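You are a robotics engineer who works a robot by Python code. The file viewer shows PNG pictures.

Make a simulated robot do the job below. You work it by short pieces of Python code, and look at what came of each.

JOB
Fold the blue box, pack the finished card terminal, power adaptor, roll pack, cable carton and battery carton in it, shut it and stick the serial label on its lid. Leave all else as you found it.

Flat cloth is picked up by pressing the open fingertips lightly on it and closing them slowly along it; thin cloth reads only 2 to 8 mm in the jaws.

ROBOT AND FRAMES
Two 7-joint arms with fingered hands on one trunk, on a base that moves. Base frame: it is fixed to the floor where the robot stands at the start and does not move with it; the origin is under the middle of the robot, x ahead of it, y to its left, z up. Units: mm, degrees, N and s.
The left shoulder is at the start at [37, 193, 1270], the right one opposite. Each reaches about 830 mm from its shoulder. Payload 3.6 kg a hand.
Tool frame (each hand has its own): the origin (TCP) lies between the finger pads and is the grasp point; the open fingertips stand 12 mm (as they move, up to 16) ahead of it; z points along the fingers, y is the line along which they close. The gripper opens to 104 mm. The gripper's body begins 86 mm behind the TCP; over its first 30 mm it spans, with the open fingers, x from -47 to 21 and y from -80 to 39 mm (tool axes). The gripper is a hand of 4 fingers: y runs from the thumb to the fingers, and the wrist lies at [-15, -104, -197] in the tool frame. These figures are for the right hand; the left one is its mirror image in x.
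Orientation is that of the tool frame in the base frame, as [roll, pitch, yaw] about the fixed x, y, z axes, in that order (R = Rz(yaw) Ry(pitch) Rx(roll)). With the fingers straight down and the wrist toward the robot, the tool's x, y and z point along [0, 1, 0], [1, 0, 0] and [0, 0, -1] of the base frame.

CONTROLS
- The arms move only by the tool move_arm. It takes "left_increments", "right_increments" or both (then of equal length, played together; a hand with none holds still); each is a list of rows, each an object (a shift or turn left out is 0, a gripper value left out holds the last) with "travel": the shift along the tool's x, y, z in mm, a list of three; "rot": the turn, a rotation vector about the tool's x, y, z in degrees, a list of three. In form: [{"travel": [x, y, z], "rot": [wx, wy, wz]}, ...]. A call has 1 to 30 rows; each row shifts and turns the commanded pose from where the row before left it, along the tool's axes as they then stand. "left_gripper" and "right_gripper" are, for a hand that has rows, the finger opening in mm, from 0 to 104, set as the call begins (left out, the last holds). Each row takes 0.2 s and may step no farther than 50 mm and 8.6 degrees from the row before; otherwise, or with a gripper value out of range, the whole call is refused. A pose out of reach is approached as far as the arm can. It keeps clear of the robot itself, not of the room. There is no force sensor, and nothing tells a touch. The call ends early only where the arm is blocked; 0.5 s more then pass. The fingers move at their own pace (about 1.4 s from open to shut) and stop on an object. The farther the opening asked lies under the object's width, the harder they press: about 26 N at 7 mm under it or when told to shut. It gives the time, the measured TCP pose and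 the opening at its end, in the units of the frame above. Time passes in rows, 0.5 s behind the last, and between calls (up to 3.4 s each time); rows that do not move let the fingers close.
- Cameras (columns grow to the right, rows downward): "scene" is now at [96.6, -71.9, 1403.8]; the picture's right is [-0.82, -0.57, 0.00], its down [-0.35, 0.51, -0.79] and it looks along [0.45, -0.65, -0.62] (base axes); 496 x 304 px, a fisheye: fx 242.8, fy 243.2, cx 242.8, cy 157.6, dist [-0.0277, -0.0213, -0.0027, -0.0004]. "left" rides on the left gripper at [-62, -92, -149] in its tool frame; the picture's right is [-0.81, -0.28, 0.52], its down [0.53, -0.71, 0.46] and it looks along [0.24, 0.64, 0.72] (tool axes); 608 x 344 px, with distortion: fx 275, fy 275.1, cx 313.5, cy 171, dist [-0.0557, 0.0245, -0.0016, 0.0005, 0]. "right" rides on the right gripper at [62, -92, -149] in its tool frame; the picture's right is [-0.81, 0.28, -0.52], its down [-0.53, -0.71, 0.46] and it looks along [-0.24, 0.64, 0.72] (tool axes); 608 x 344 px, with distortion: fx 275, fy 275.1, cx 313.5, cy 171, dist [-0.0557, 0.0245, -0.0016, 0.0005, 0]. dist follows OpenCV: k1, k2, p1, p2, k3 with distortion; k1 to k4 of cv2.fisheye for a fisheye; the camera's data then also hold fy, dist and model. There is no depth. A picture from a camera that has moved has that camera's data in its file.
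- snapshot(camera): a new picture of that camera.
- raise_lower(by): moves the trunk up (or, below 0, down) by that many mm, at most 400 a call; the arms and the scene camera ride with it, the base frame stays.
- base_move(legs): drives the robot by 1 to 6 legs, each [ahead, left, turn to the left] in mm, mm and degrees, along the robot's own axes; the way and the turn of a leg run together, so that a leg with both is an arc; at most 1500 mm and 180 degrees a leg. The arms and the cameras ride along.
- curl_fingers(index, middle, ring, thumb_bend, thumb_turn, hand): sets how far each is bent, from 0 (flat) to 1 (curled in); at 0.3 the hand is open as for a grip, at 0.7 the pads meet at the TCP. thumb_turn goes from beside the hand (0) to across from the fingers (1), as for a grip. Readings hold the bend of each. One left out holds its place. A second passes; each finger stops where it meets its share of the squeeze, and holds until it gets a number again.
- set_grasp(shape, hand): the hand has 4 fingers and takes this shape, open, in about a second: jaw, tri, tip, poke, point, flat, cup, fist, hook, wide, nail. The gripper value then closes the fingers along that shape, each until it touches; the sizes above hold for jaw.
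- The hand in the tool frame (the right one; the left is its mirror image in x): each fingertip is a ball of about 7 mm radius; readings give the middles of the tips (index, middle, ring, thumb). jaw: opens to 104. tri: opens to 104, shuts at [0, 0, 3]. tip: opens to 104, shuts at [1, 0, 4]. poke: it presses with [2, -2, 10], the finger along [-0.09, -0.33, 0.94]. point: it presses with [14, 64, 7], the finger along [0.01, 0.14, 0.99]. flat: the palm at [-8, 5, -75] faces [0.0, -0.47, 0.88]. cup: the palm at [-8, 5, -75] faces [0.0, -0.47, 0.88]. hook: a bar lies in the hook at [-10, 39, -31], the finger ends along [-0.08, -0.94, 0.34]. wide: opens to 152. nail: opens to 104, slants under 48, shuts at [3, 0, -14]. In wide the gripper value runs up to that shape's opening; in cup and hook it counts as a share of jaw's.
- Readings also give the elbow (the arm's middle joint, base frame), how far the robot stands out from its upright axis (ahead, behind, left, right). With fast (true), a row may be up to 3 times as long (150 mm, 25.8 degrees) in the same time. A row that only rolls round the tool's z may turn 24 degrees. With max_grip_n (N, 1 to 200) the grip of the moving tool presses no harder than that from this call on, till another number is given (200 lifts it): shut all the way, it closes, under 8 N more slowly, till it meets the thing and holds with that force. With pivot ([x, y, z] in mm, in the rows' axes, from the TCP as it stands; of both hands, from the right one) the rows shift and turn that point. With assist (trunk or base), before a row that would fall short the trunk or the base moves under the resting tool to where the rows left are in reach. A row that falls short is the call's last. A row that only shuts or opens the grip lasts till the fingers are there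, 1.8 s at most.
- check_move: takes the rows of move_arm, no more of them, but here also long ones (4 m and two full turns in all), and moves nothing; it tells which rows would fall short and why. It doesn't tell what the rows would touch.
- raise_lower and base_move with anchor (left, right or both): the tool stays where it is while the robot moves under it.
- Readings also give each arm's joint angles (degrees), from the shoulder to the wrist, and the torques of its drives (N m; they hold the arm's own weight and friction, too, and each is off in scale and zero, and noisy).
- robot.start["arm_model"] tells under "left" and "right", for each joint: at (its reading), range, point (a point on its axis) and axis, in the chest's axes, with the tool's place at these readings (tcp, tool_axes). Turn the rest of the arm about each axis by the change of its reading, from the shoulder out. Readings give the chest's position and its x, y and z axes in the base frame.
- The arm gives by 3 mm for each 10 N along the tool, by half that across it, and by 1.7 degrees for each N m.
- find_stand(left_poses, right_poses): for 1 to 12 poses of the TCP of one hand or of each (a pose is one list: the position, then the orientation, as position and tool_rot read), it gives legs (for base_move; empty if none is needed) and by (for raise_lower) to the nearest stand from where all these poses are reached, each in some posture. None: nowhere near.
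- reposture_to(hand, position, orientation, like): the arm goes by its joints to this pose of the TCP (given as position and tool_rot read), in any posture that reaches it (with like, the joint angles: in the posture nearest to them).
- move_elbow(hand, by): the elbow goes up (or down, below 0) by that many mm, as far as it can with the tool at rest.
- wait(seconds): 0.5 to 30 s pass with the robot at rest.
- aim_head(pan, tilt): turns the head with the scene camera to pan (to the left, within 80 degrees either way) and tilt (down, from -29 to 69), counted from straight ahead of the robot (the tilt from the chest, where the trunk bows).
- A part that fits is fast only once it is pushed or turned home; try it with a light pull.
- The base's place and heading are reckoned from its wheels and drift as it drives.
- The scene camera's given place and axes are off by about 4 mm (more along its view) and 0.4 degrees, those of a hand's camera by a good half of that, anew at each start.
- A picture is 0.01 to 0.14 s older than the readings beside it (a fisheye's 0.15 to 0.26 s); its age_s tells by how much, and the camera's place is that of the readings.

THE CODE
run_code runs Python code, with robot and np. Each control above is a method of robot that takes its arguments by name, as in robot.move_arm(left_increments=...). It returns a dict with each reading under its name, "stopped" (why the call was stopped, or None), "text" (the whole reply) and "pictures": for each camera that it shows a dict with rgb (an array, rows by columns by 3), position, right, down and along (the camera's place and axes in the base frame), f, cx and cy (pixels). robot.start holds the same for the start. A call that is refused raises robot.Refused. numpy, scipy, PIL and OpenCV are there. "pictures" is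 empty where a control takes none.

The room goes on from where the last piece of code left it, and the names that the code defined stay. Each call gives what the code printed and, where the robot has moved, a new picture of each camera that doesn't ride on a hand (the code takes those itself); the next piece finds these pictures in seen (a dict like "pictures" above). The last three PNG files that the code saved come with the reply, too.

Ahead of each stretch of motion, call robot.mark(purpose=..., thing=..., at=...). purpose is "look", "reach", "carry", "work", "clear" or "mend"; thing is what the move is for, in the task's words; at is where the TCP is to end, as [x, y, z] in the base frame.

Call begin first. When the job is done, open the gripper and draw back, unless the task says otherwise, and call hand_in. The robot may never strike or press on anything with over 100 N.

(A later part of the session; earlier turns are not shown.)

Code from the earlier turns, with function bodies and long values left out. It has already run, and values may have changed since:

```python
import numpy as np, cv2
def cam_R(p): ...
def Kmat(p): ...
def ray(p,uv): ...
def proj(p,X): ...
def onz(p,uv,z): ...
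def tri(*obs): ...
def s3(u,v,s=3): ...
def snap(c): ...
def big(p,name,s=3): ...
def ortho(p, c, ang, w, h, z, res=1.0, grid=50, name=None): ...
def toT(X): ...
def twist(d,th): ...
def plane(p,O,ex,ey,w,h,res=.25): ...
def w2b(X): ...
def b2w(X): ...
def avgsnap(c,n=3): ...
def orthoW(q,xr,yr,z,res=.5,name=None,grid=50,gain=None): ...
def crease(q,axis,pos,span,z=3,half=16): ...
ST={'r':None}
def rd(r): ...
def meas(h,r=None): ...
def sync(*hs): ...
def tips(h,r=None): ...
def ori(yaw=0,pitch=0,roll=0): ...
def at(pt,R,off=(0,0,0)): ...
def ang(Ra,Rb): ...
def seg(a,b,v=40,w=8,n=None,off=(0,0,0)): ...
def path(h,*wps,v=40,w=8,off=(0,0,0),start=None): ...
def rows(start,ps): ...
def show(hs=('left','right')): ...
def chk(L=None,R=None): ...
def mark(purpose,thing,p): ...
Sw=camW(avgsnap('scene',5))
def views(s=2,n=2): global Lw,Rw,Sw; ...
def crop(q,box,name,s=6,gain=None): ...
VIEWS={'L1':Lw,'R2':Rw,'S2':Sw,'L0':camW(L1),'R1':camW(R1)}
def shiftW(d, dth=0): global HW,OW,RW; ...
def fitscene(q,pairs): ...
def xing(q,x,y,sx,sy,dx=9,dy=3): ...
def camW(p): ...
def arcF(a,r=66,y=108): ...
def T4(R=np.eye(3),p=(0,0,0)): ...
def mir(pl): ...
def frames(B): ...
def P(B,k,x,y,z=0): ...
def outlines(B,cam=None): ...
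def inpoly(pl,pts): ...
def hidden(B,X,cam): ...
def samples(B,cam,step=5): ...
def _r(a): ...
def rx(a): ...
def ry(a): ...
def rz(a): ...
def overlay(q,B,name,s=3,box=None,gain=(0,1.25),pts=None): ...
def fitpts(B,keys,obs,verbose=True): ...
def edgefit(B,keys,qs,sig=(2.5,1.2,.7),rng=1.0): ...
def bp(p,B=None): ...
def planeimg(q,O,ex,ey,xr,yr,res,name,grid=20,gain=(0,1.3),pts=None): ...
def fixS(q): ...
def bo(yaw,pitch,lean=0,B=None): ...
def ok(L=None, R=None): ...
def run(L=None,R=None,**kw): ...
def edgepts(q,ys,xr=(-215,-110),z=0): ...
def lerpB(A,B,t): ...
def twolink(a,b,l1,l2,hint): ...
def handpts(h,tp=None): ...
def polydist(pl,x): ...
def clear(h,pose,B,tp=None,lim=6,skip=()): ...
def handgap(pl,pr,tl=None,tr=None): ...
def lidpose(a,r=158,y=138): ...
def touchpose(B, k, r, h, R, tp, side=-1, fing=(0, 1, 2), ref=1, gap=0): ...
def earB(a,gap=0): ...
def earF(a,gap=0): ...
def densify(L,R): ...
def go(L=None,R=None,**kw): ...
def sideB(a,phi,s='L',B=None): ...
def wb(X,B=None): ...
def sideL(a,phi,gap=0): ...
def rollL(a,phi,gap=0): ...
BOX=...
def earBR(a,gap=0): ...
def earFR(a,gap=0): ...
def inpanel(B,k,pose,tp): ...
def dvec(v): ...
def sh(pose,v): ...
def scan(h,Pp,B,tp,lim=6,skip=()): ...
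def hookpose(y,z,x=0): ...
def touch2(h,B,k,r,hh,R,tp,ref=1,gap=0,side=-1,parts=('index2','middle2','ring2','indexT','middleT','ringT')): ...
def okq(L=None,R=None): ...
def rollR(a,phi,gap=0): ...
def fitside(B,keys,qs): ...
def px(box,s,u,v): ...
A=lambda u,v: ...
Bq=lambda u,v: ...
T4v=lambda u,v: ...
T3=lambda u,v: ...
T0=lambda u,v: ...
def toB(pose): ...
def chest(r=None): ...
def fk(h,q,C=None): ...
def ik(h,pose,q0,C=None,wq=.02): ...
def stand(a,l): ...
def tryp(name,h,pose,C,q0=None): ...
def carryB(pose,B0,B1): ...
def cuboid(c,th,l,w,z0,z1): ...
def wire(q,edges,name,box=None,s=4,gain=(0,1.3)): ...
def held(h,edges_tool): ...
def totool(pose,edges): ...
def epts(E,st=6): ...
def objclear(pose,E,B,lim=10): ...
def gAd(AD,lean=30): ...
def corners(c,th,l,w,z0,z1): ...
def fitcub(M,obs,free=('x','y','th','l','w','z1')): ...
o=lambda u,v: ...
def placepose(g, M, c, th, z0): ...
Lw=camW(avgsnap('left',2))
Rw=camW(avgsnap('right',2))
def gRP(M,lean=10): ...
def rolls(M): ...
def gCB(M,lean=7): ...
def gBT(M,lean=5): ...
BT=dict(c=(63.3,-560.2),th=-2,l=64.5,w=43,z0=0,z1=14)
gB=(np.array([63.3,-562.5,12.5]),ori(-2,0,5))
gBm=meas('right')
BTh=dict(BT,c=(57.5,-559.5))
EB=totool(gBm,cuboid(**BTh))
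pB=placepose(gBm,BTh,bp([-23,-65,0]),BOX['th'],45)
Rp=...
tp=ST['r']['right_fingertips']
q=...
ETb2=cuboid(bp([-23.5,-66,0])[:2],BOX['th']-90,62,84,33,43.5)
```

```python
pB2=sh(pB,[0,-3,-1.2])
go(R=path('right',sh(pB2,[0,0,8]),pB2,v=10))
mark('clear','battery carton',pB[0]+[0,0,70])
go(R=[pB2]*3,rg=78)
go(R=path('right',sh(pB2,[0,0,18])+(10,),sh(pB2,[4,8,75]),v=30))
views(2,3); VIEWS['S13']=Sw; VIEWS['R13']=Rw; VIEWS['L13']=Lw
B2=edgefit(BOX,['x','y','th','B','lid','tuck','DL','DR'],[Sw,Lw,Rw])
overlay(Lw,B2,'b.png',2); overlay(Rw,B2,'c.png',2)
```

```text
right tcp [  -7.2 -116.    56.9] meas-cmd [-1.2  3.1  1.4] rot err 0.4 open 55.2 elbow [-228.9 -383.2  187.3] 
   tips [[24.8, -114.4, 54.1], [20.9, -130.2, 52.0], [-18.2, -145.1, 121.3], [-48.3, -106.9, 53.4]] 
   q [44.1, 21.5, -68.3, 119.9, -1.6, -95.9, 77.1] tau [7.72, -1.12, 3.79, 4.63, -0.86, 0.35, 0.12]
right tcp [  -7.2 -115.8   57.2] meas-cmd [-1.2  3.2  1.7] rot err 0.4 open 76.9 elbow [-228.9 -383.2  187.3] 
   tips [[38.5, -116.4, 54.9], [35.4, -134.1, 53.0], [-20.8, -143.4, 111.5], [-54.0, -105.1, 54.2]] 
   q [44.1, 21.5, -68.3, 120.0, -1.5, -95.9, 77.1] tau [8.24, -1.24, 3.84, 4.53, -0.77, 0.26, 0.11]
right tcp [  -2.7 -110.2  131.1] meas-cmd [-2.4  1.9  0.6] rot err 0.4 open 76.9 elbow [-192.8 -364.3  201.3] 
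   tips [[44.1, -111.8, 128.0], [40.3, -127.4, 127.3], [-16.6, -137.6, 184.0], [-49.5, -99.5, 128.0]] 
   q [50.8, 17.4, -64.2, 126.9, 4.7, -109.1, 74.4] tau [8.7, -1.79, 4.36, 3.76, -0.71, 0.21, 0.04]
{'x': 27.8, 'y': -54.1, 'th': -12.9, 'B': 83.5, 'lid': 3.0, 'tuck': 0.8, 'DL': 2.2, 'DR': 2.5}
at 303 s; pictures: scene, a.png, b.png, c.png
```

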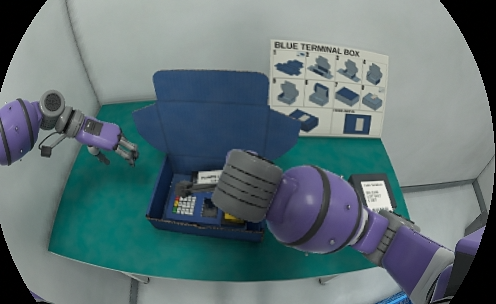

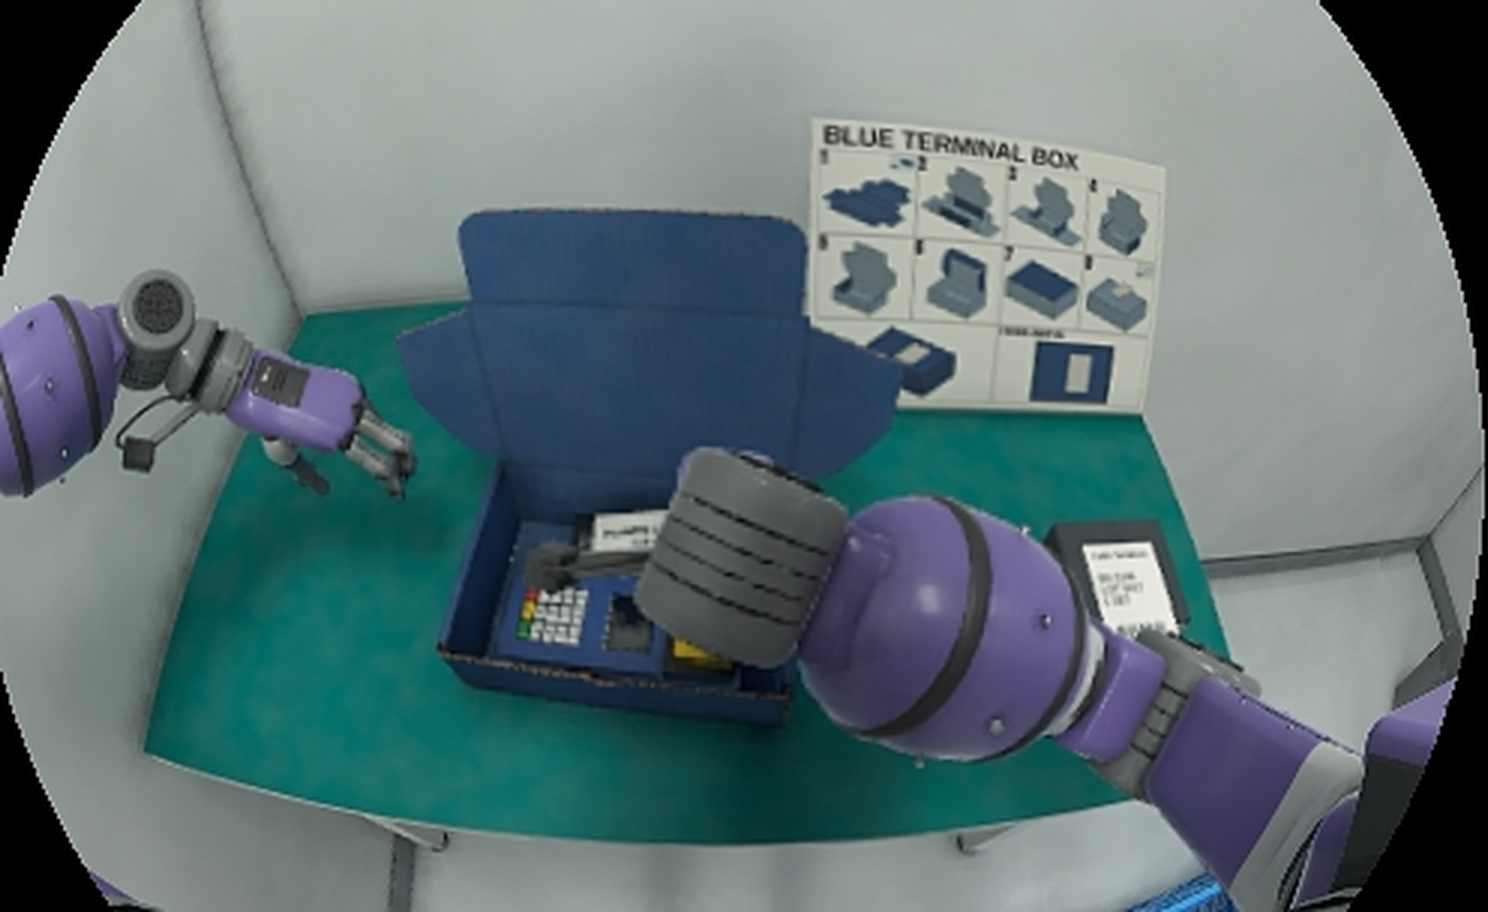

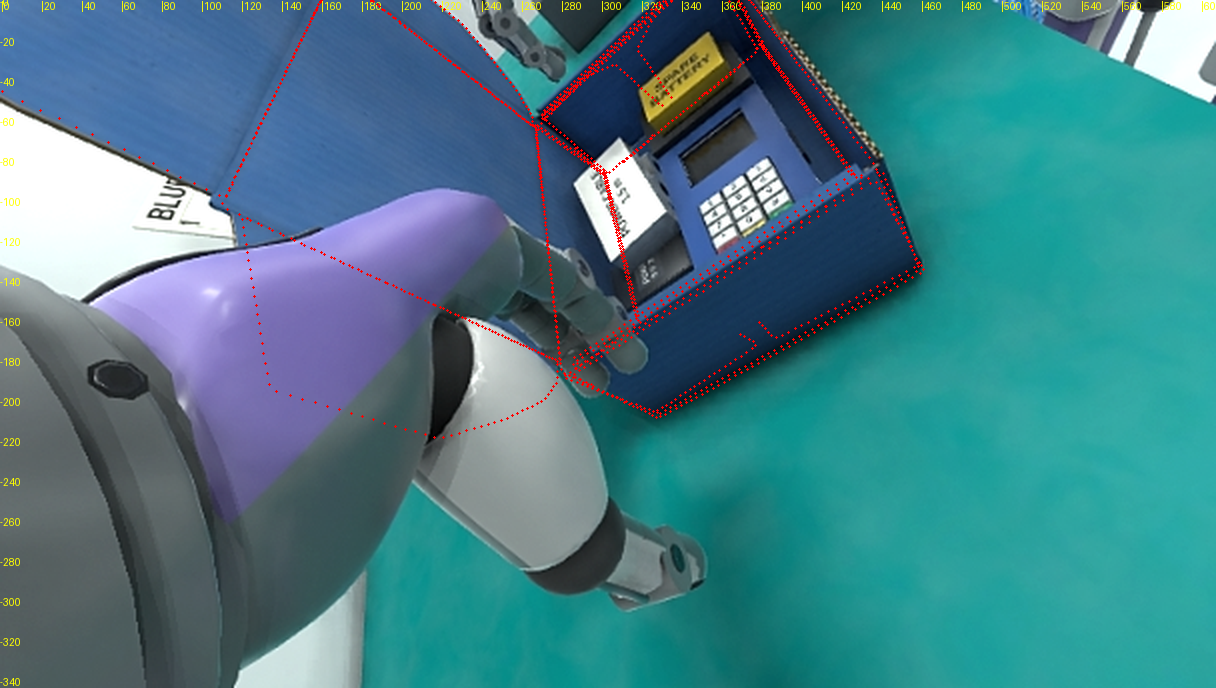

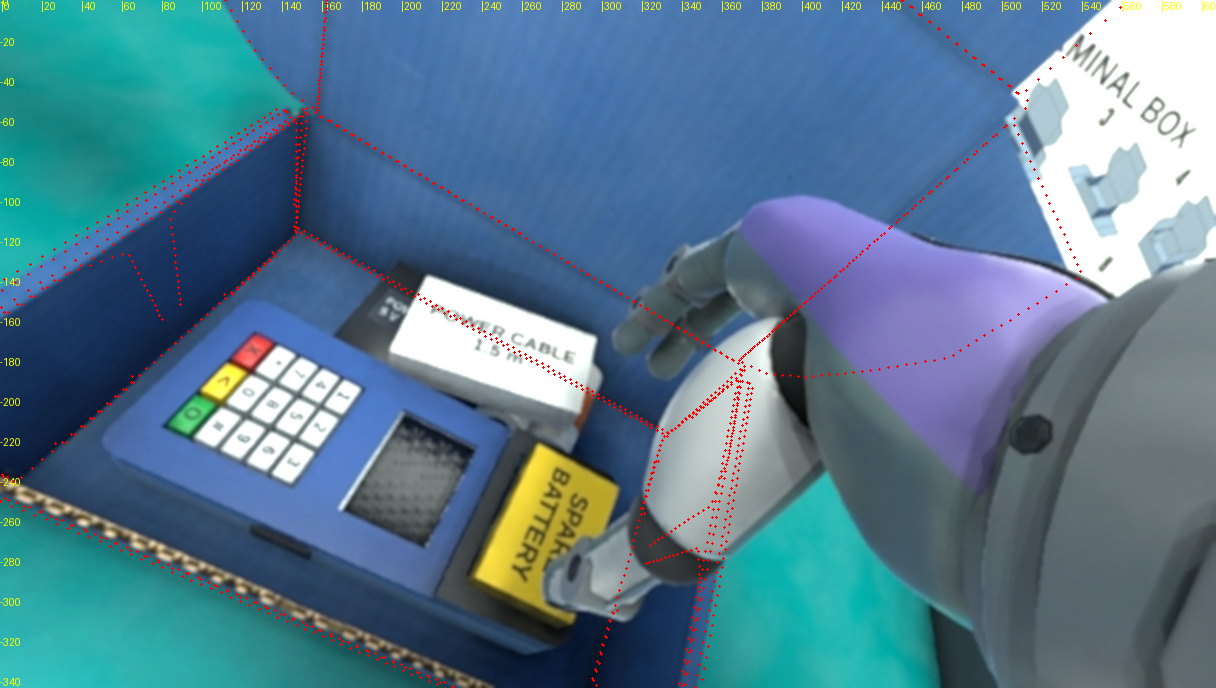

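```python
BOX.update(x=27.5,y=-54,th=-12.9,B=83.5,lid=3.0,tuck=.8,DL=2,DR=2); sync()
def pinch(B,k,r,h,lag=0,gam=0,off=(0,0,3.5)):
    T=frames(B)[k]; A=T[:3,:3]@ry(lag); R=np.c_[A[:,1],-A[:,2],-A[:,0]]@ry(gam)
    return ((T@[r,h,0,1])[:3]-R@np.array(off,float),R)
def tuckP(t,gam=25,hy=-25):
    return pinch(dict(BOX,tuck=t,lid=np.interp(t,[0,92],[3,-9])),'tuck',59,hy,np.interp(t,[0,8,40,92],[-6,-12,-2,16]),gam)
c0,Rc0=chest()
def trace(h,poses,C,q0,step=1):
    q=np.array(q0,float)
    for i,x in enumerate(poses):
        q,e,pts=ik(h,x,q,C)
        if i%step==0 or i==len(poses)-1: print(' ',i,wb(x[0]).round().astype(int).tolist(),'e%.1f'%e,q.round().astype(int).tolist(),'elb',pts[3].round().astype(int).tolist(),'wr',pts[5].round().astype(int).tolist(),'sw',round(np.linalg.norm(pts[5]-pts[1])))
    return q
qR=ST['r']['right_joint angles']; qL=ST['r']['left_joint angles']
for gam in (25,-25):
    print(gam,tuckP(0,gam)[1].round(2).tolist())
for back in (0,80):
  for gam in (25,40):
    print('back',back,'gam',gam); trace('right',[tuckP(t,gam) for t in (0,20,40,60,80,92)],stand(-back,0),qR)
```

```text
25 [[0.18, 0.97, 0.13], [0.89, -0.22, 0.4], [0.42, 0.04, -0.91]]
-25 [[0.22, 0.97, -0.06], [0.88, -0.22, -0.42], [-0.42, 0.04, -0.91]]
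back 0 gam 25
  0 [110, -26, 314] e0.0 [69, 11, -39, 114, 27, -102, 68] elb [-111, -348, 278] wr [-2, -174, 482] sw 377
  1 [98, -26, 312] e0.0 [63, 16, -48, 126, 7, -92, 69] elb [-141, -372, 251] wr [-62, -160, 432] sw 324
  2 [89, -26, 304] e0.0 [58, 20, -55, 131, -8, -84, 71] elb [-165, -385, 233] wr [-91, -154, 390] sw 305
  3 [83, -26, 290] e0.0 [53, 23, -61, 131, -24, -76, 75] elb [-191, -397, 217] wr [-109, -149, 343] sw 303
  4 [80, -26, 273] e0.0 [48, 26, -66, 127, -43, -67, 83] elb [-216, -406, 205] wr [-118, -147, 289] sw 320
  5 [81, -26, 262] e0.0 [46, 27, -69, 123, -54, -62, 90] elb [-227, -410, 201] wr [-117, -147, 256] sw 338
back 0 gam 40
  0 [110, -27, 314] e0.0 [60, 15, -33, 118, 31, -88, 71] elb [-145, -369, 245] wr [-10, -215, 450] sw 358
  1 [99, -27, 311] e0.0 [52, 19, -39, 128, 12, -74, 69] elb [-186, -385, 216] wr [-60, -204, 403] sw 316
  2 [89, -27, 303] e0.0 [45, 21, -42, 131, -1, -63, 68] elb [-219, -391, 196] wr [-83, -199, 364] sw 303
  3 [83, -27, 290] e0.0 [37, 22, -44, 130, -15, -50, 68] elb [-256, -391, 178] wr [-97, -195, 320] sw 307
  4 [81, -27, 273] e0.0 [28, 20, -41, 126, -31, -33, 71] elb [-298, -376, 160] wr [-102, -194, 271] sw 327
  5 [81, -27, 261] e0.0 [21, 16, -37, 121, -42, -20, 72] elb [-325, -351, 147] wr [-100, -195, 240] sw 346
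back 80 gam 25
  0 [110, -26, 314] e0.0 [75, 9, -39, 94, 29, -90, 61] elb [-171, -331, 307] wr [-2, -174, 482] sw 451
  1 [98, -26, 312] e0.0 [67, 14, -45, 109, 11, -80, 64] elb [-203, -352, 268] wr [-62, -160, 432] sw 396
  2 [89, -26, 304] e0.0 [61, 17, -49, 114, -2, -72, 67] elb [-227, -362, 243] wr [-91, -154, 390] sw 374
  3 [83, -26, 290] e0.0 [55, 19, -52, 116, -18, -63, 71] elb [-254, -368, 221] wr [-109, -149, 343] sw 369
  4 [80, -26, 273] e0.0 [48, 19, -55, 113, -37, -52, 79] elb [-282, -369, 201] wr [-118, -147, 289] sw 381
  5 [81, -26, 262] e0.0 [45, 19, -55, 109, -51, -46, 87] elb [-296, -366, 191] wr [-117, -147, 256] sw 397
back 80 gam 40
  0 [110, -27, 314] e0.0 [68, 12, -33, 99, 34, -79, 63] elb [-197, -349, 274] wr [-10, -215, 450] sw 435
  1 [99, -27, 311] e0.0 [58, 16, -36, 110, 18, -64, 62] elb [-235, -362, 235] wr [-60, -204, 403] sw 391
  2 [89, -27, 303] e0.0 [51, 17, -38, 114, 6, -54, 61] elb [-265, -364, 211] wr [-83, -198, 364] sw 376
  3 [83, -27, 290] e0.0 [43, 17, -38, 114, -6, -41, 61] elb [-297, -358, 188] wr [-97, -195, 320] sw 375
  4 [81, -27, 273] e0.0 [35, 13, -35, 110, -18, -25, 59] elb [-331, -337, 166] wr [-102, -194, 271] sw 391
  5 [81, -27, 261] e0.0 [31, 10, -31, 106, -25, -13, 57] elb [-349, -315, 154] wr [-100, -195, 240] sw 408
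at 303 s; pictures: none, as the robot has not moved
```

```python
def tri_tips(h,op):
    s=-1 if h=='left' else 1; y=op/2+7
    return [[8.5*s,y,4.5],[-9*s,y,4.5],[-25*s,-7,-58],[0,-y-.7,3]]
def dustP(h,a,B=None):
    k='DL' if h=='left' else 'DR'; s=-1 if h=='left' else 1
    return pinch(dict(B or BOX,**{k:a}),k,57,112*s,np.interp(a,[2,10,35,66],[-8,-11,0,14]),-28*s)
def sideR(h,psi,gam):
    s=1 if h=='left' else -1; ps,g=np.radians([psi,gam])
    z=np.array([np.sin(ps)*np.cos(g),-s*np.cos(ps)*np.cos(g),-np.sin(g)]); y=np.array([np.cos(ps),s*np.sin(ps),0])
    return rz(BOX['th'])@np.c_[np.cross(y,z),y,z]
def lidB(op,B=None,**kw):
    B=B or BOX; b=np.interp(op,[55,93.5],[89,BOX['B']]); return dict(B,B=b,lid=180-op-b,**kw)
def dustT(h,a,op,psi,tp,gap=0,r=54,hh=116,gam=30):
    k='DL' if h=='left' else 'DR'; s=-1 if h=='left' else 1
    return touchpose(lidB(op,**{k:a}),k,r,(hh+(8 if h else 0))*s,sideR(h,psi,gam),tp,fing=(0,1),ref=0,gap=gap)
C80=stand(-80,0)
for h,q0 in (('left',qL),('right',qR)):
    tp=tri_tips(h,52)
    Pp=[dustP(h,a) for a in (2,20,40,66)]+[dustT(h,a,op,ps,tp) for a,op,ps in ((66,93,50),(82,92,38),(96,90,28),(96,70,25),(96,50,22),(94,33,20))]
    print(h); trace(h,Pp,C80,q0)
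    for (a,op),x,t in zip([(2,93.5),(20,93.5),(40,93.5),(66,93.5),(66,93),(82,92),(96,90),(96,70),(96,50),(94,33)],Pp,[tri_tips(h,3)]*4+[tp]*6):
        B=lidB(op,DL=a,DR=a,tuck=55); print('   ',a,op,{str(k):v for k,v in clear(h,x,B,t,14).items() if not(k.endswith(('/DL','/DR')) and k[:-3] in('indexT','middleT','index2','middle2') and v>-2)})
print([handgap(dustP('left',a),dustP('right',a),tri_tips('left',3),tri_tips('right',3))[0] for a in (40,66)])
```

```text
left
  0 [100, 183, 196] e0.0 [88, 59, -93, 70, 164, -32, -16] elb [-188, 345, 388] wr [76, 287, 283] sw 526
  1 [82, 179, 197] e0.0 [94, 68, -104, 94, 164, -2, -8] elb [-222, 376, 412] wr [8, 253, 287] sw 454
  2 [64, 169, 198] e0.0 [108, 70, -122, 108, 164, 21, 0] elb [-225, 381, 436] wr [-38, 216, 289] sw 402
  3 [48, 148, 199] e6.7 [124, 58, -147, 119, 164, 51, 17] elb [-184, 348, 478] wr [-84, 159, 283] sw 354
  4 [29, 133, 204] e1.2 [124, 59, -147, 125, 164, 55, 14] elb [-188, 352, 477] wr [-106, 149, 288] sw 331
  5 [16, 125, 203] e0.0 [125, 66, -147, 122, 154, 38, 12] elb [-215, 374, 471] wr [-99, 181, 289] sw 342
  6 [7, 118, 201] e0.0 [123, 70, -143, 118, 142, 24, 17] elb [-231, 384, 461] wr [-86, 204, 287] sw 358
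  7 [-36, 119, 176] e0.0 [117, 76, -142, 121, 128, 23, 21] elb [-260, 400, 443] wr [-121, 223, 261] sw 348
  8 [-67, 121, 138] e0.0 [110, 76, -143, 118, 109, 26, 35] elb [-263, 401, 430] wr [-142, 238, 223] sw 359
  9 [-80, 124, 100] e0.0 [103, 72, -144, 112, 98, 32, 44] elb [-244, 391, 418] wr [-148, 249, 185] sw 384
    2 93.5 {'thumb2/DL': 9, 'thumbT/DL': 1}
    20 93.5 {'thumb2/DL': 8, 'thumbT/DL': 1}
    40 93.5 {'thumb2/DL': 6, 'thumbT/DL': 1}
    66 93.5 {'thumb2/DL': 3, 'thumbT/DL': 0}
    66 93 {}
    82 92 {}
    96 90 {}
    96 70 {}
    96 50 {}
    94 33 {'indexT/IL': 14, 'indexT/SL': 14, 'middle2/FL': 13, 'middle2/IL': 14, 'middle2/OL': 9, 'middle2/SL': 9, 'middleT/FL': 2, 'middleT/IL': 2, 'middleT/OL': -1, 'middleT/SL': -1}
right
  0 [100, -183, 196] e0.0 [34, 28, -12, 103, 53, -51, 55] elb [-350, -419, 192] wr [-77, -382, 283] sw 418
  1 [82, -179, 197] e0.0 [25, 14, -7, 117, 21, -58, 71] elb [-379, -349, 154] wr [-124, -322, 287] sw 363
  2 [64, -169, 198] e0.0 [20, 4, -9, 124, 0, -62, 78] elb [-396, -288, 140] wr [-149, -269, 289] sw 335
  3 [48, -148, 199] e0.0 [16, -10, -17, 125, -30, -64, 88] elb [-410, -209, 143] wr [-162, -193, 291] sw 331
  4 [29, -133, 204] e0.0 [13, -9, -20, 127, -32, -62, 88] elb [-428, -206, 142] wr [-180, -178, 289] sw 320
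  5 [16, -125, 203] e0.0 [14, 0, -19, 130, -14, -62, 82] elb [-430, -259, 136] wr [-189, -211, 289] sw 306
  6 [7, -118, 201] e0.0 [15, 8, -18, 131, 0, -61, 79] elb [-426, -303, 138] wr [-187, -237, 287] sw 304
  7 [-36, -119, 176] e0.0 [6, 12, -19, 134, 1, -54, 78] elb [-478, -316, 142] wr [-226, -239, 261] sw 288
  8 [-67, -121, 138] e0.0 [-1, 16, -19, 132, 2, -44, 78] elb [-519, -331, 152] wr [-253, -243, 223] sw 296
  9 [-80, -124, 100] e0.0 [-4, 18, -20, 127, 3, -34, 77] elb [-535, -343, 160] wr [-262, -250, 185] sw 320
    2 93.5 {'thumb2/DR': 9, 'thumbT/DR': 1}
    20 93.5 {'thumb2/DR': 8, 'thumbT/DR': 1}
    40 93.5 {'thumb2/DR': 6, 'thumbT/DR': 1}
    66 93.5 {'thumb2/DR': 3, 'thumbT/DR': 0}
    66 93 {}
    82 92 {}
    96 90 {}
    96 70 {}
    96 50 {}
    94 33 {'indexT/IR': 14, 'indexT/SR': 14, 'middle2/FR': 13, 'middle2/OR': 9, 'middle2/SR': 9, 'middleT/FR': 2, 'middleT/IR': 3, 'middleT/OR': -1, 'middleT/SR': -1}
[309, 233]
at 303 s; pictures: none, as the robot has not moved
```

```python
t0=tuckP(.8,30,-22)
mark('reach','tuck flap of the blue box',t0[0])
r=rd(robot.base_move(legs=[[-80,0,0]])); print(r['stopped'],r['robot x, y, heading']); sync(); show()
views(2,3)
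B2=edgefit(BOX,['x','y','th','B','lid','tuck','DL','DR'],[Sw,Lw,Rw])
overlay(Sw,B2,'a.png',3);overlay(Lw,B2,'b.png',2); overlay(Rw,B2,'c.png',2)
```

```text
None [161.5, -423.1, -45.5]
left tcp [ 16.9 174.1 133.1] meas-cmd [0. 0. 0.] rot err 0.0 open 61.6 elbow [-231.   385.2  437.2] 
   tips [[5.1, 139.1, 128.2], [23.4, 136.7, 131.2], [34.8, 180.5, 191.6], [20.5, 211.4, 129.5]] 
   q [106.8, 71.1, -112.2, 92.4, 130.5, -52.1, -90.4] tau [14.74, -0.12, 8.27, -0.04, 0.85, -0.11, 0.28]
right tcp [-81.5 -97.9 131.8] meas-cmd [0. 0. 0.] rot err 0.0 open 76.9 elbow [-267.4 -356.1  202. ] 
   tips [[-34.7, -99.5, 128.6], [-38.5, -115.1, 127.9], [-95.3, -125.2, 184.7], [-128.3, -87.2, 128.7]] 
   q [50.8, 17.3, -64.2, 126.8, 4.7, -109.1, 74.3] tau [8.92, -1.58, 4.39, 3.7, -0.68, 0.28, 0.05]
{'x': 27.6, 'y': -54.3, 'th': -12.9, 'B': 82.7, 'lid': 3.5, 'tuck': 4.4, 'DL': 0.9, 'DR': 1.8}
at 305 s; pictures: scene, a.png, b.png, c.png
```

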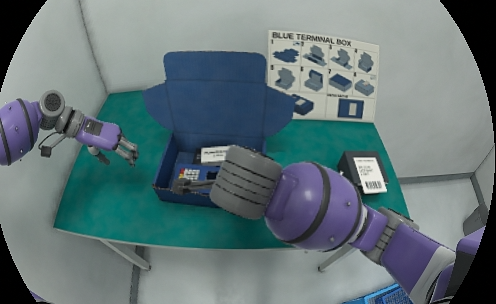

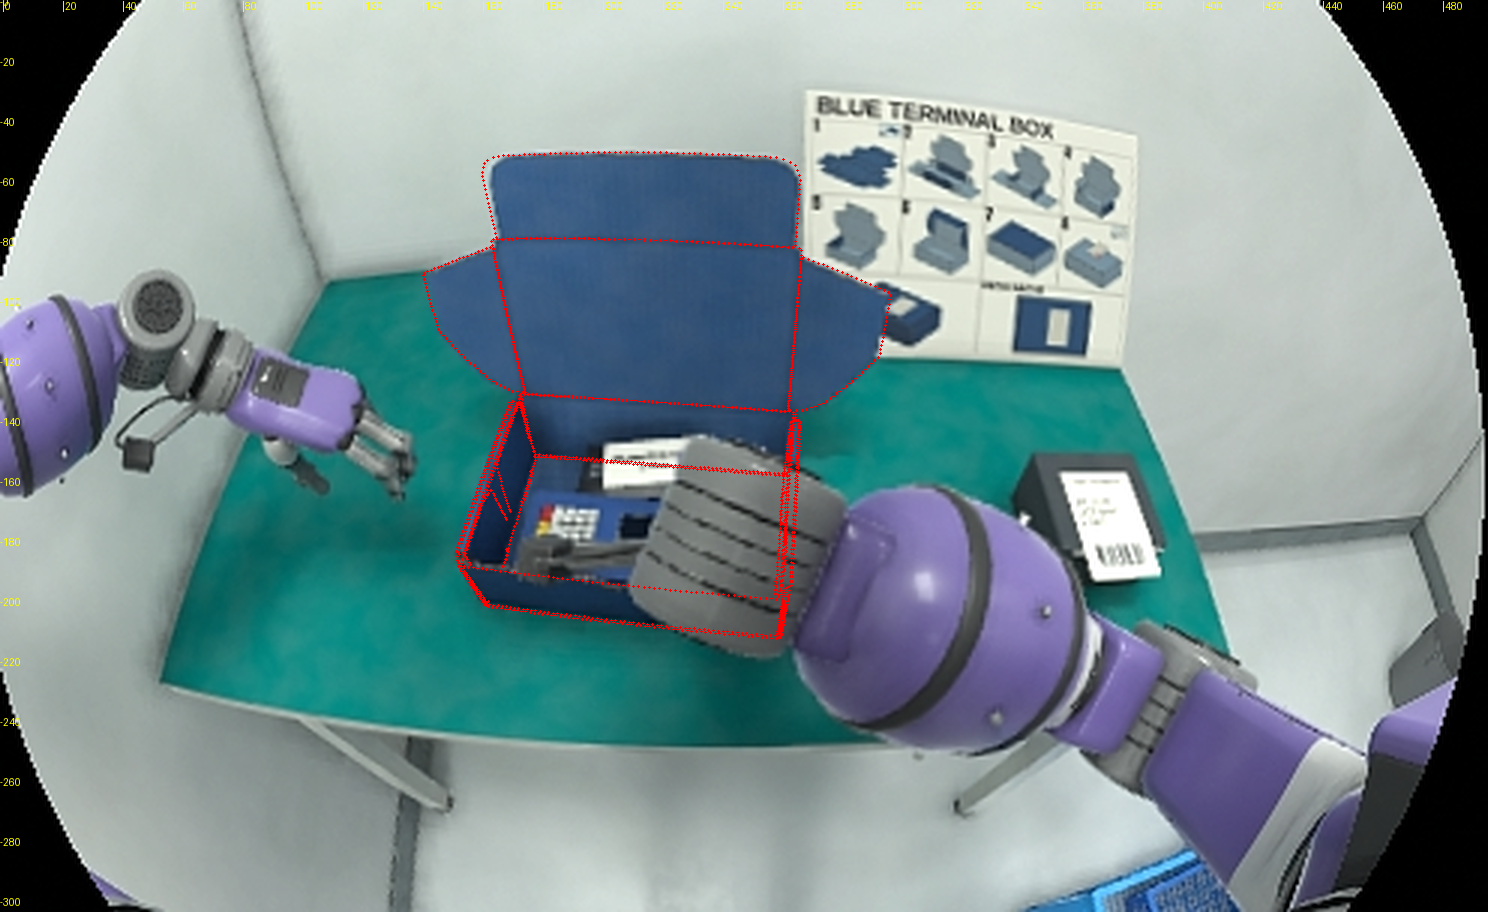

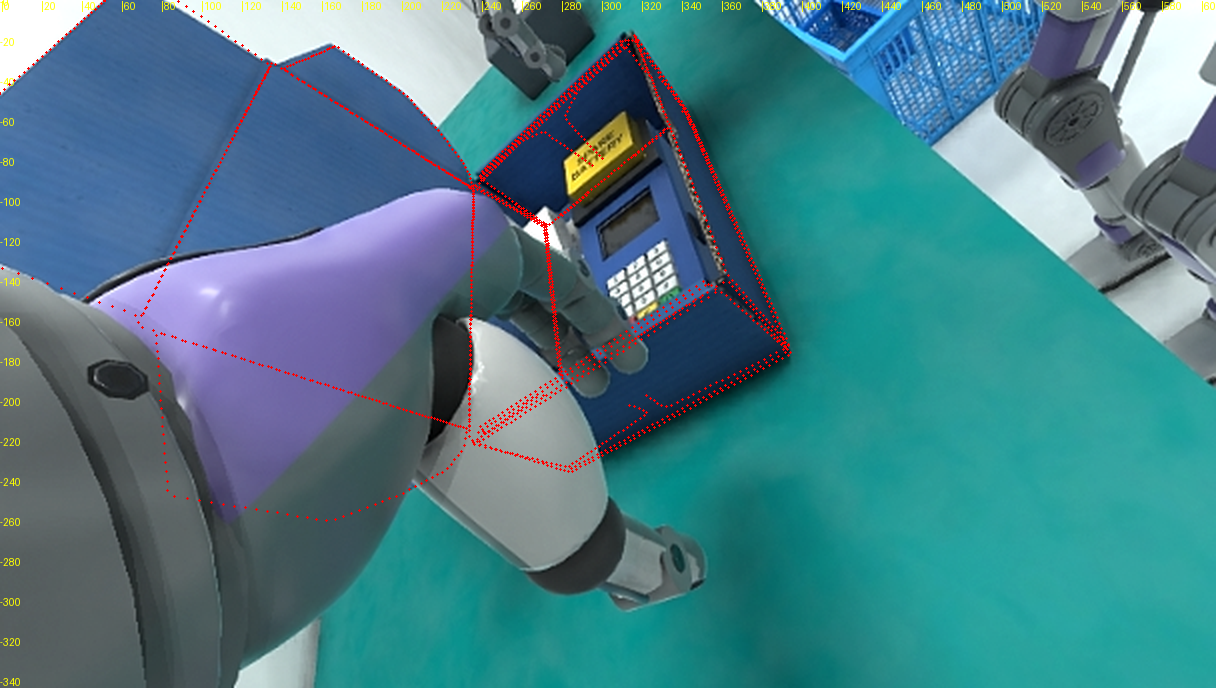

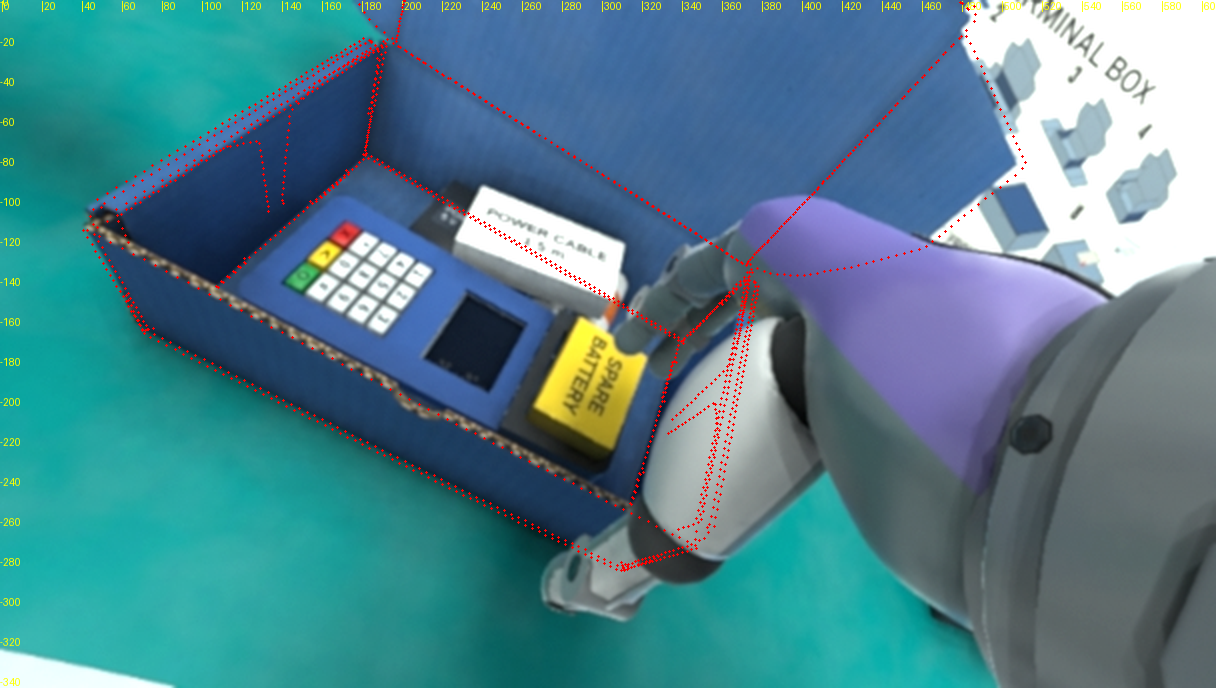

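```python
BOX.update(B=83.1,lid=3.3,tuck=2)
def tuckP(t,gam=28,hy=-22,r=59):
    return pinch(dict(BOX,tuck=t,lid=np.interp(t,[2,92],[BOX['lid'],-8])),'tuck',r,hy,np.interp(t,[2,9,40,92],[-6,-12,-2,15]),gam)
t0=tuckP(2); up=sh(t0,[0,-8,38])
Rp=path('right',(bp([-25,-60,235]),bo(0,3,0)@ry(16)),(bp([45,-42,335]),t0[1]),sh(up,[-14,0,3]),sh(t0,[0,-4,22])+(20,),v=45)
scan('right',Rp,BOX,tri_tips('right',30),lim=8)
ts=[2,9,16,24,32,40,49,58,67,76,84,92]
trace('right',Rp+[t0]+[tuckP(t) for t in ts],chest(),ST['r']['right_joint angles'],3)
print(okq(R=Rp+[t0]+[tuckP(t) for t in ts]))
```

```text
0 [-73, -65, 166] e0.0 [53, 17, -59, 128, 9, -108, 73] elb [-257, -358, 214] wr [-173, -120, 357] sw 318
  3 [-2, -54, 268] e0.0 [63, 15, -44, 122, 22, -104, 69] elb [-215, -355, 252] wr [-117, -160, 442] sw 341
  6 [70, -37, 345] e0.0 [73, 11, -35, 107, 29, -97, 64] elb [-178, -339, 297] wr [-50, -183, 504] sw 403
  9 [108, -28, 336] e0.0 [75, 9, -36, 97, 29, -90, 61] elb [-171, -331, 305] wr [-11, -182, 495] sw 441
  12 [104, -24, 314] e0.0 [67, 12, -40, 106, 17, -81, 62] elb [-197, -344, 270] wr [-44, -171, 444] sw 408
  15 [92, -24, 307] e0.0 [60, 15, -45, 114, 3, -72, 64] elb [-225, -355, 242] wr [-80, -162, 402] sw 378
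  18 [82, -24, 292] e0.0 [51, 18, -49, 116, -16, -59, 68] elb [-263, -362, 211] wr [-107, -156, 341] sw 367
  21 [79, -24, 269] e0.0 [42, 17, -49, 111, -43, -42, 79] elb [-305, -355, 182] wr [-116, -154, 270] sw 387
  22 [80, -24, 261] e0.0 [39, 16, -48, 108, -54, -37, 86] elb [-317, -349, 174] wr [-115, -154, 247] sw 399
ok
at 305 s; pictures: scene
```

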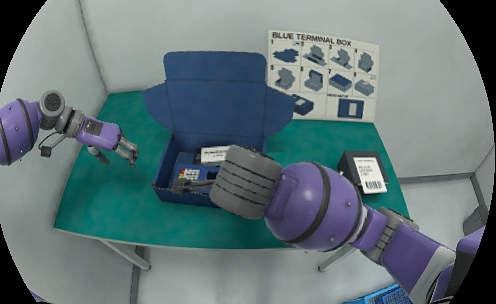

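```python
go(R=Rp,rg=30); print(ST['r']['right_fingertips'],wb(tips('right')))
views(2,3)
B2=edgefit(BOX,['lid','tuck'],[Sw,Lw,Rw])
overlay(Sw,B2,'a.png',3);overlay(Lw,B2,'b.png',2); overlay(Rw,B2,'c.png',2)
print(inpanel(B2,'tuck',meas('right'),ST['r']['right_fingertips']))
```

```text
right tcp [ 124.7 -107.   335.9] meas-cmd [-2.3 -1.8 -0.2] rot err 0.1 open 30.8 elbow [-172.2 -351.2  321. ] 
   tips [[148.5, -102.3, 338.3], [145.9, -117.5, 329.4], [104.3, -151.6, 372.4], [102.6, -100.1, 330.9]] 
   q [78.2, 13.0, -41.2, 97.0, 33.3, -87.5, 65.0] tau [15.65, -0.67, 4.93, 3.14, -0.66, 0.76, 0.14]
[[9.0, 22.3, 4.0], [-8.8, 22.4, 4.7], [-25.1, -7.1, -55.3], [0.1, -23.4, 3.7]] [[128.8 -20.1 338.3]
 [129.6 -35.5 329.4]
 [ 96.7 -78.  372.4]
 [ 83.5 -28.1 330.9]]
{'lid': 3.3, 'tuck': 0.3}
[[87.0, -20.0, -17.0], [78.0, -35.0, -18.0], [120.0, -78.0, 17.0], [77.0, -28.0, 28.0]]
at 307 s; pictures: scene, a.png, b.png, c.png
```

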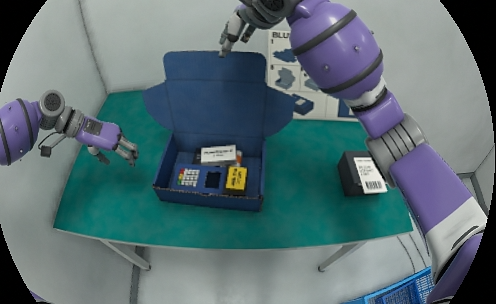

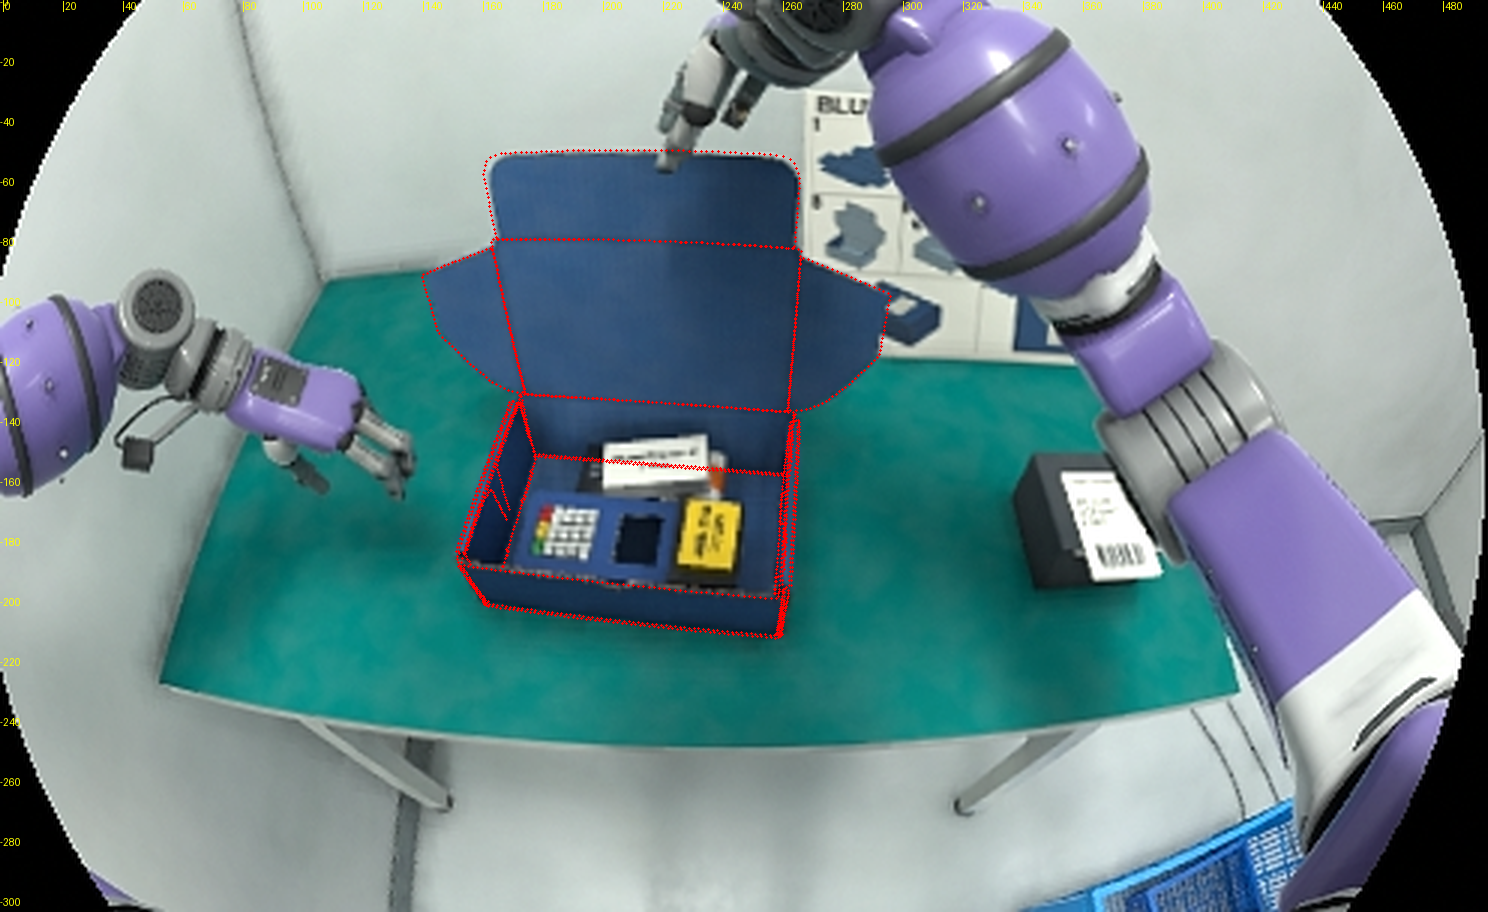

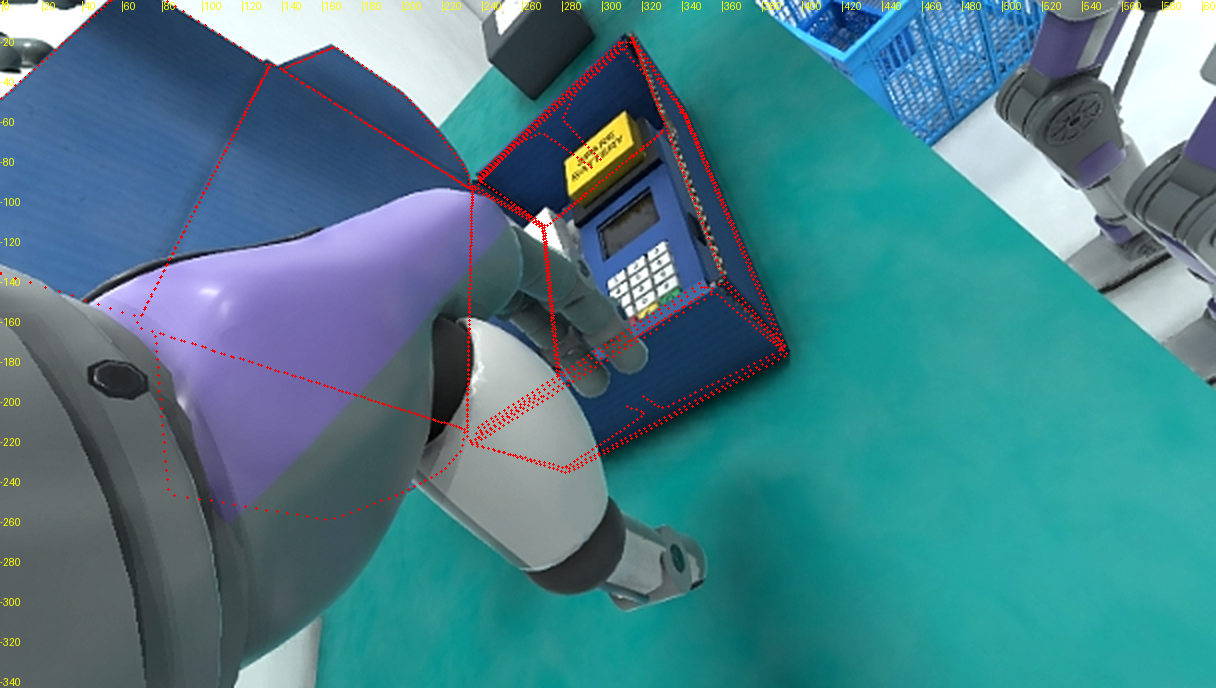

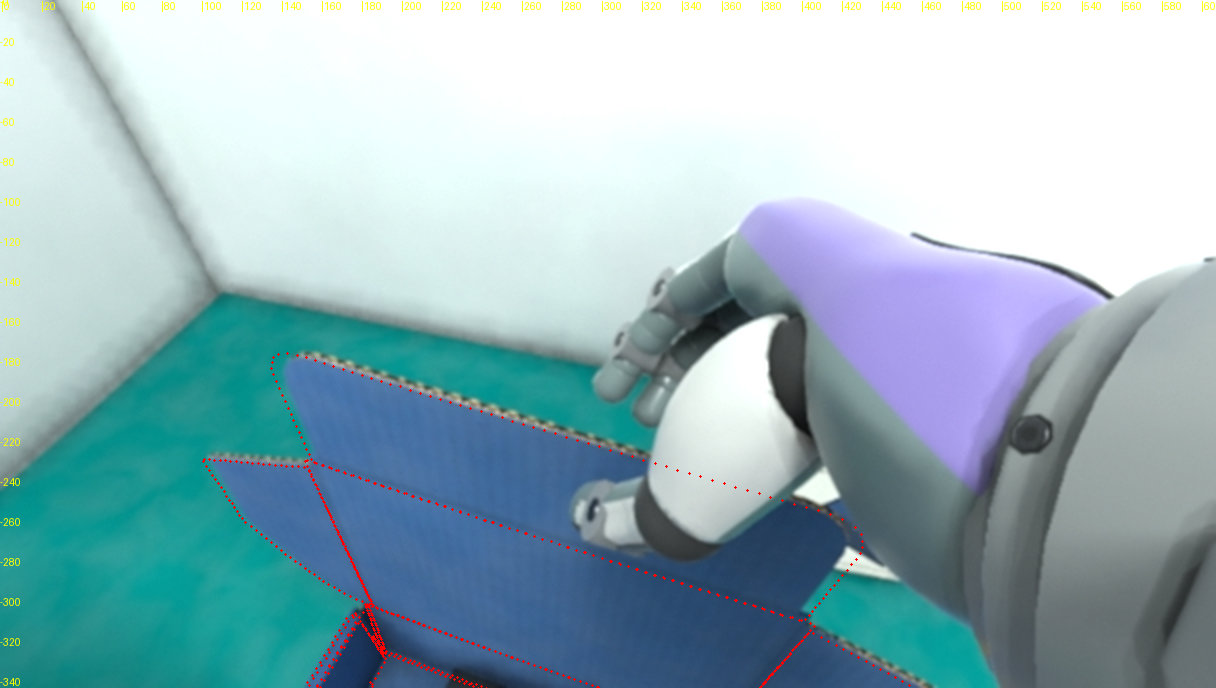

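```python
dx=[3.5,1.5,0]
t0=sh(tuckP(2),dx)
go(R=path('right',sh(t0,[0,-2,11]),t0,v=12),quiet=True)
go(R=[t0]*5,rg=0); print(ST['r']['right_fingertips'])
mark('work','tuck flap of the blue box',tuckP(92)[0])
go(R=[sh(tuckP(t),dx) for t in (9,16,24,32,40)]); print(ST['r']['right_fingertips'])
views(2,2)
B2=edgefit(dict(BOX,tuck=40,lid=-1.5),['x','y','th','B','lid','tuck'],[Sw,Lw,Rw],sig=(4,2.5,1.2,.7))
overlay(Sw,B2,'a.png',3);overlay(Lw,B2,'b.png',2); overlay(Rw,B2,'c.png',2)
print(inpanel(B2,'tuck',meas('right'),ST['r']['right_fingertips']))
```

```text
right tcp [ 131.  -100.6  314.7] meas-cmd [-0.6 -0.   0.6] rot err 0.2 open 0.0 elbow [-172.9 -349.2  312.1] 
   tips [[136.5, -91.0, 316.2], [132.3, -109.0, 307.5], [110.7, -149.5, 359.9], [122.9, -96.3, 313.1]] 
   q [76.0, 12.6, -42.3, 95.9, 31.3, -84.8, 65.0] tau [17.3, 0.13, 6.14, 3.86, -0.62, 0.87, -0.01]
[[9.9, 3.3, 3.8], [-10.5, 2.6, 2.9], [-24.9, -5.4, -64.8], [1.7, -9.0, 1.9]]
right tcp [110.2 -95.8 312.9] meas-cmd [-2.   0.3  9.5] rot err 0.9 open 0.0 elbow [-222.3 -375.7  253.8] 
   tips [[118.1, -86.7, 316.6], [114.7, -104.8, 308.1], [70.3, -140.3, 347.9], [105.5, -92.9, 309.5]] 
   q [63.0, 19.5, -50.9, 114.5, -0.7, -68.2, 71.2] tau [5.59, 2.31, 1.08, 0.13, 0.73, -0.91, -0.33]
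[[9.3, 6.8, 5.2], [-10.5, 2.6, 2.9], [-24.3, -4.1, -64.7], [1.6, -6.2, 0.8]]
{'x': 27.4, 'y': -55.8, 'th': -13.1, 'B': 82.4, 'lid': 6.5, 'tuck': 52.2}
[[45.0, -10.0, -47.0], [39.0, -28.0, -41.0], [91.0, -73.0, -50.0], [48.0, -18.0, -34.0]]
at 313 s; pictures: scene, a.png, b.png, c.png
```

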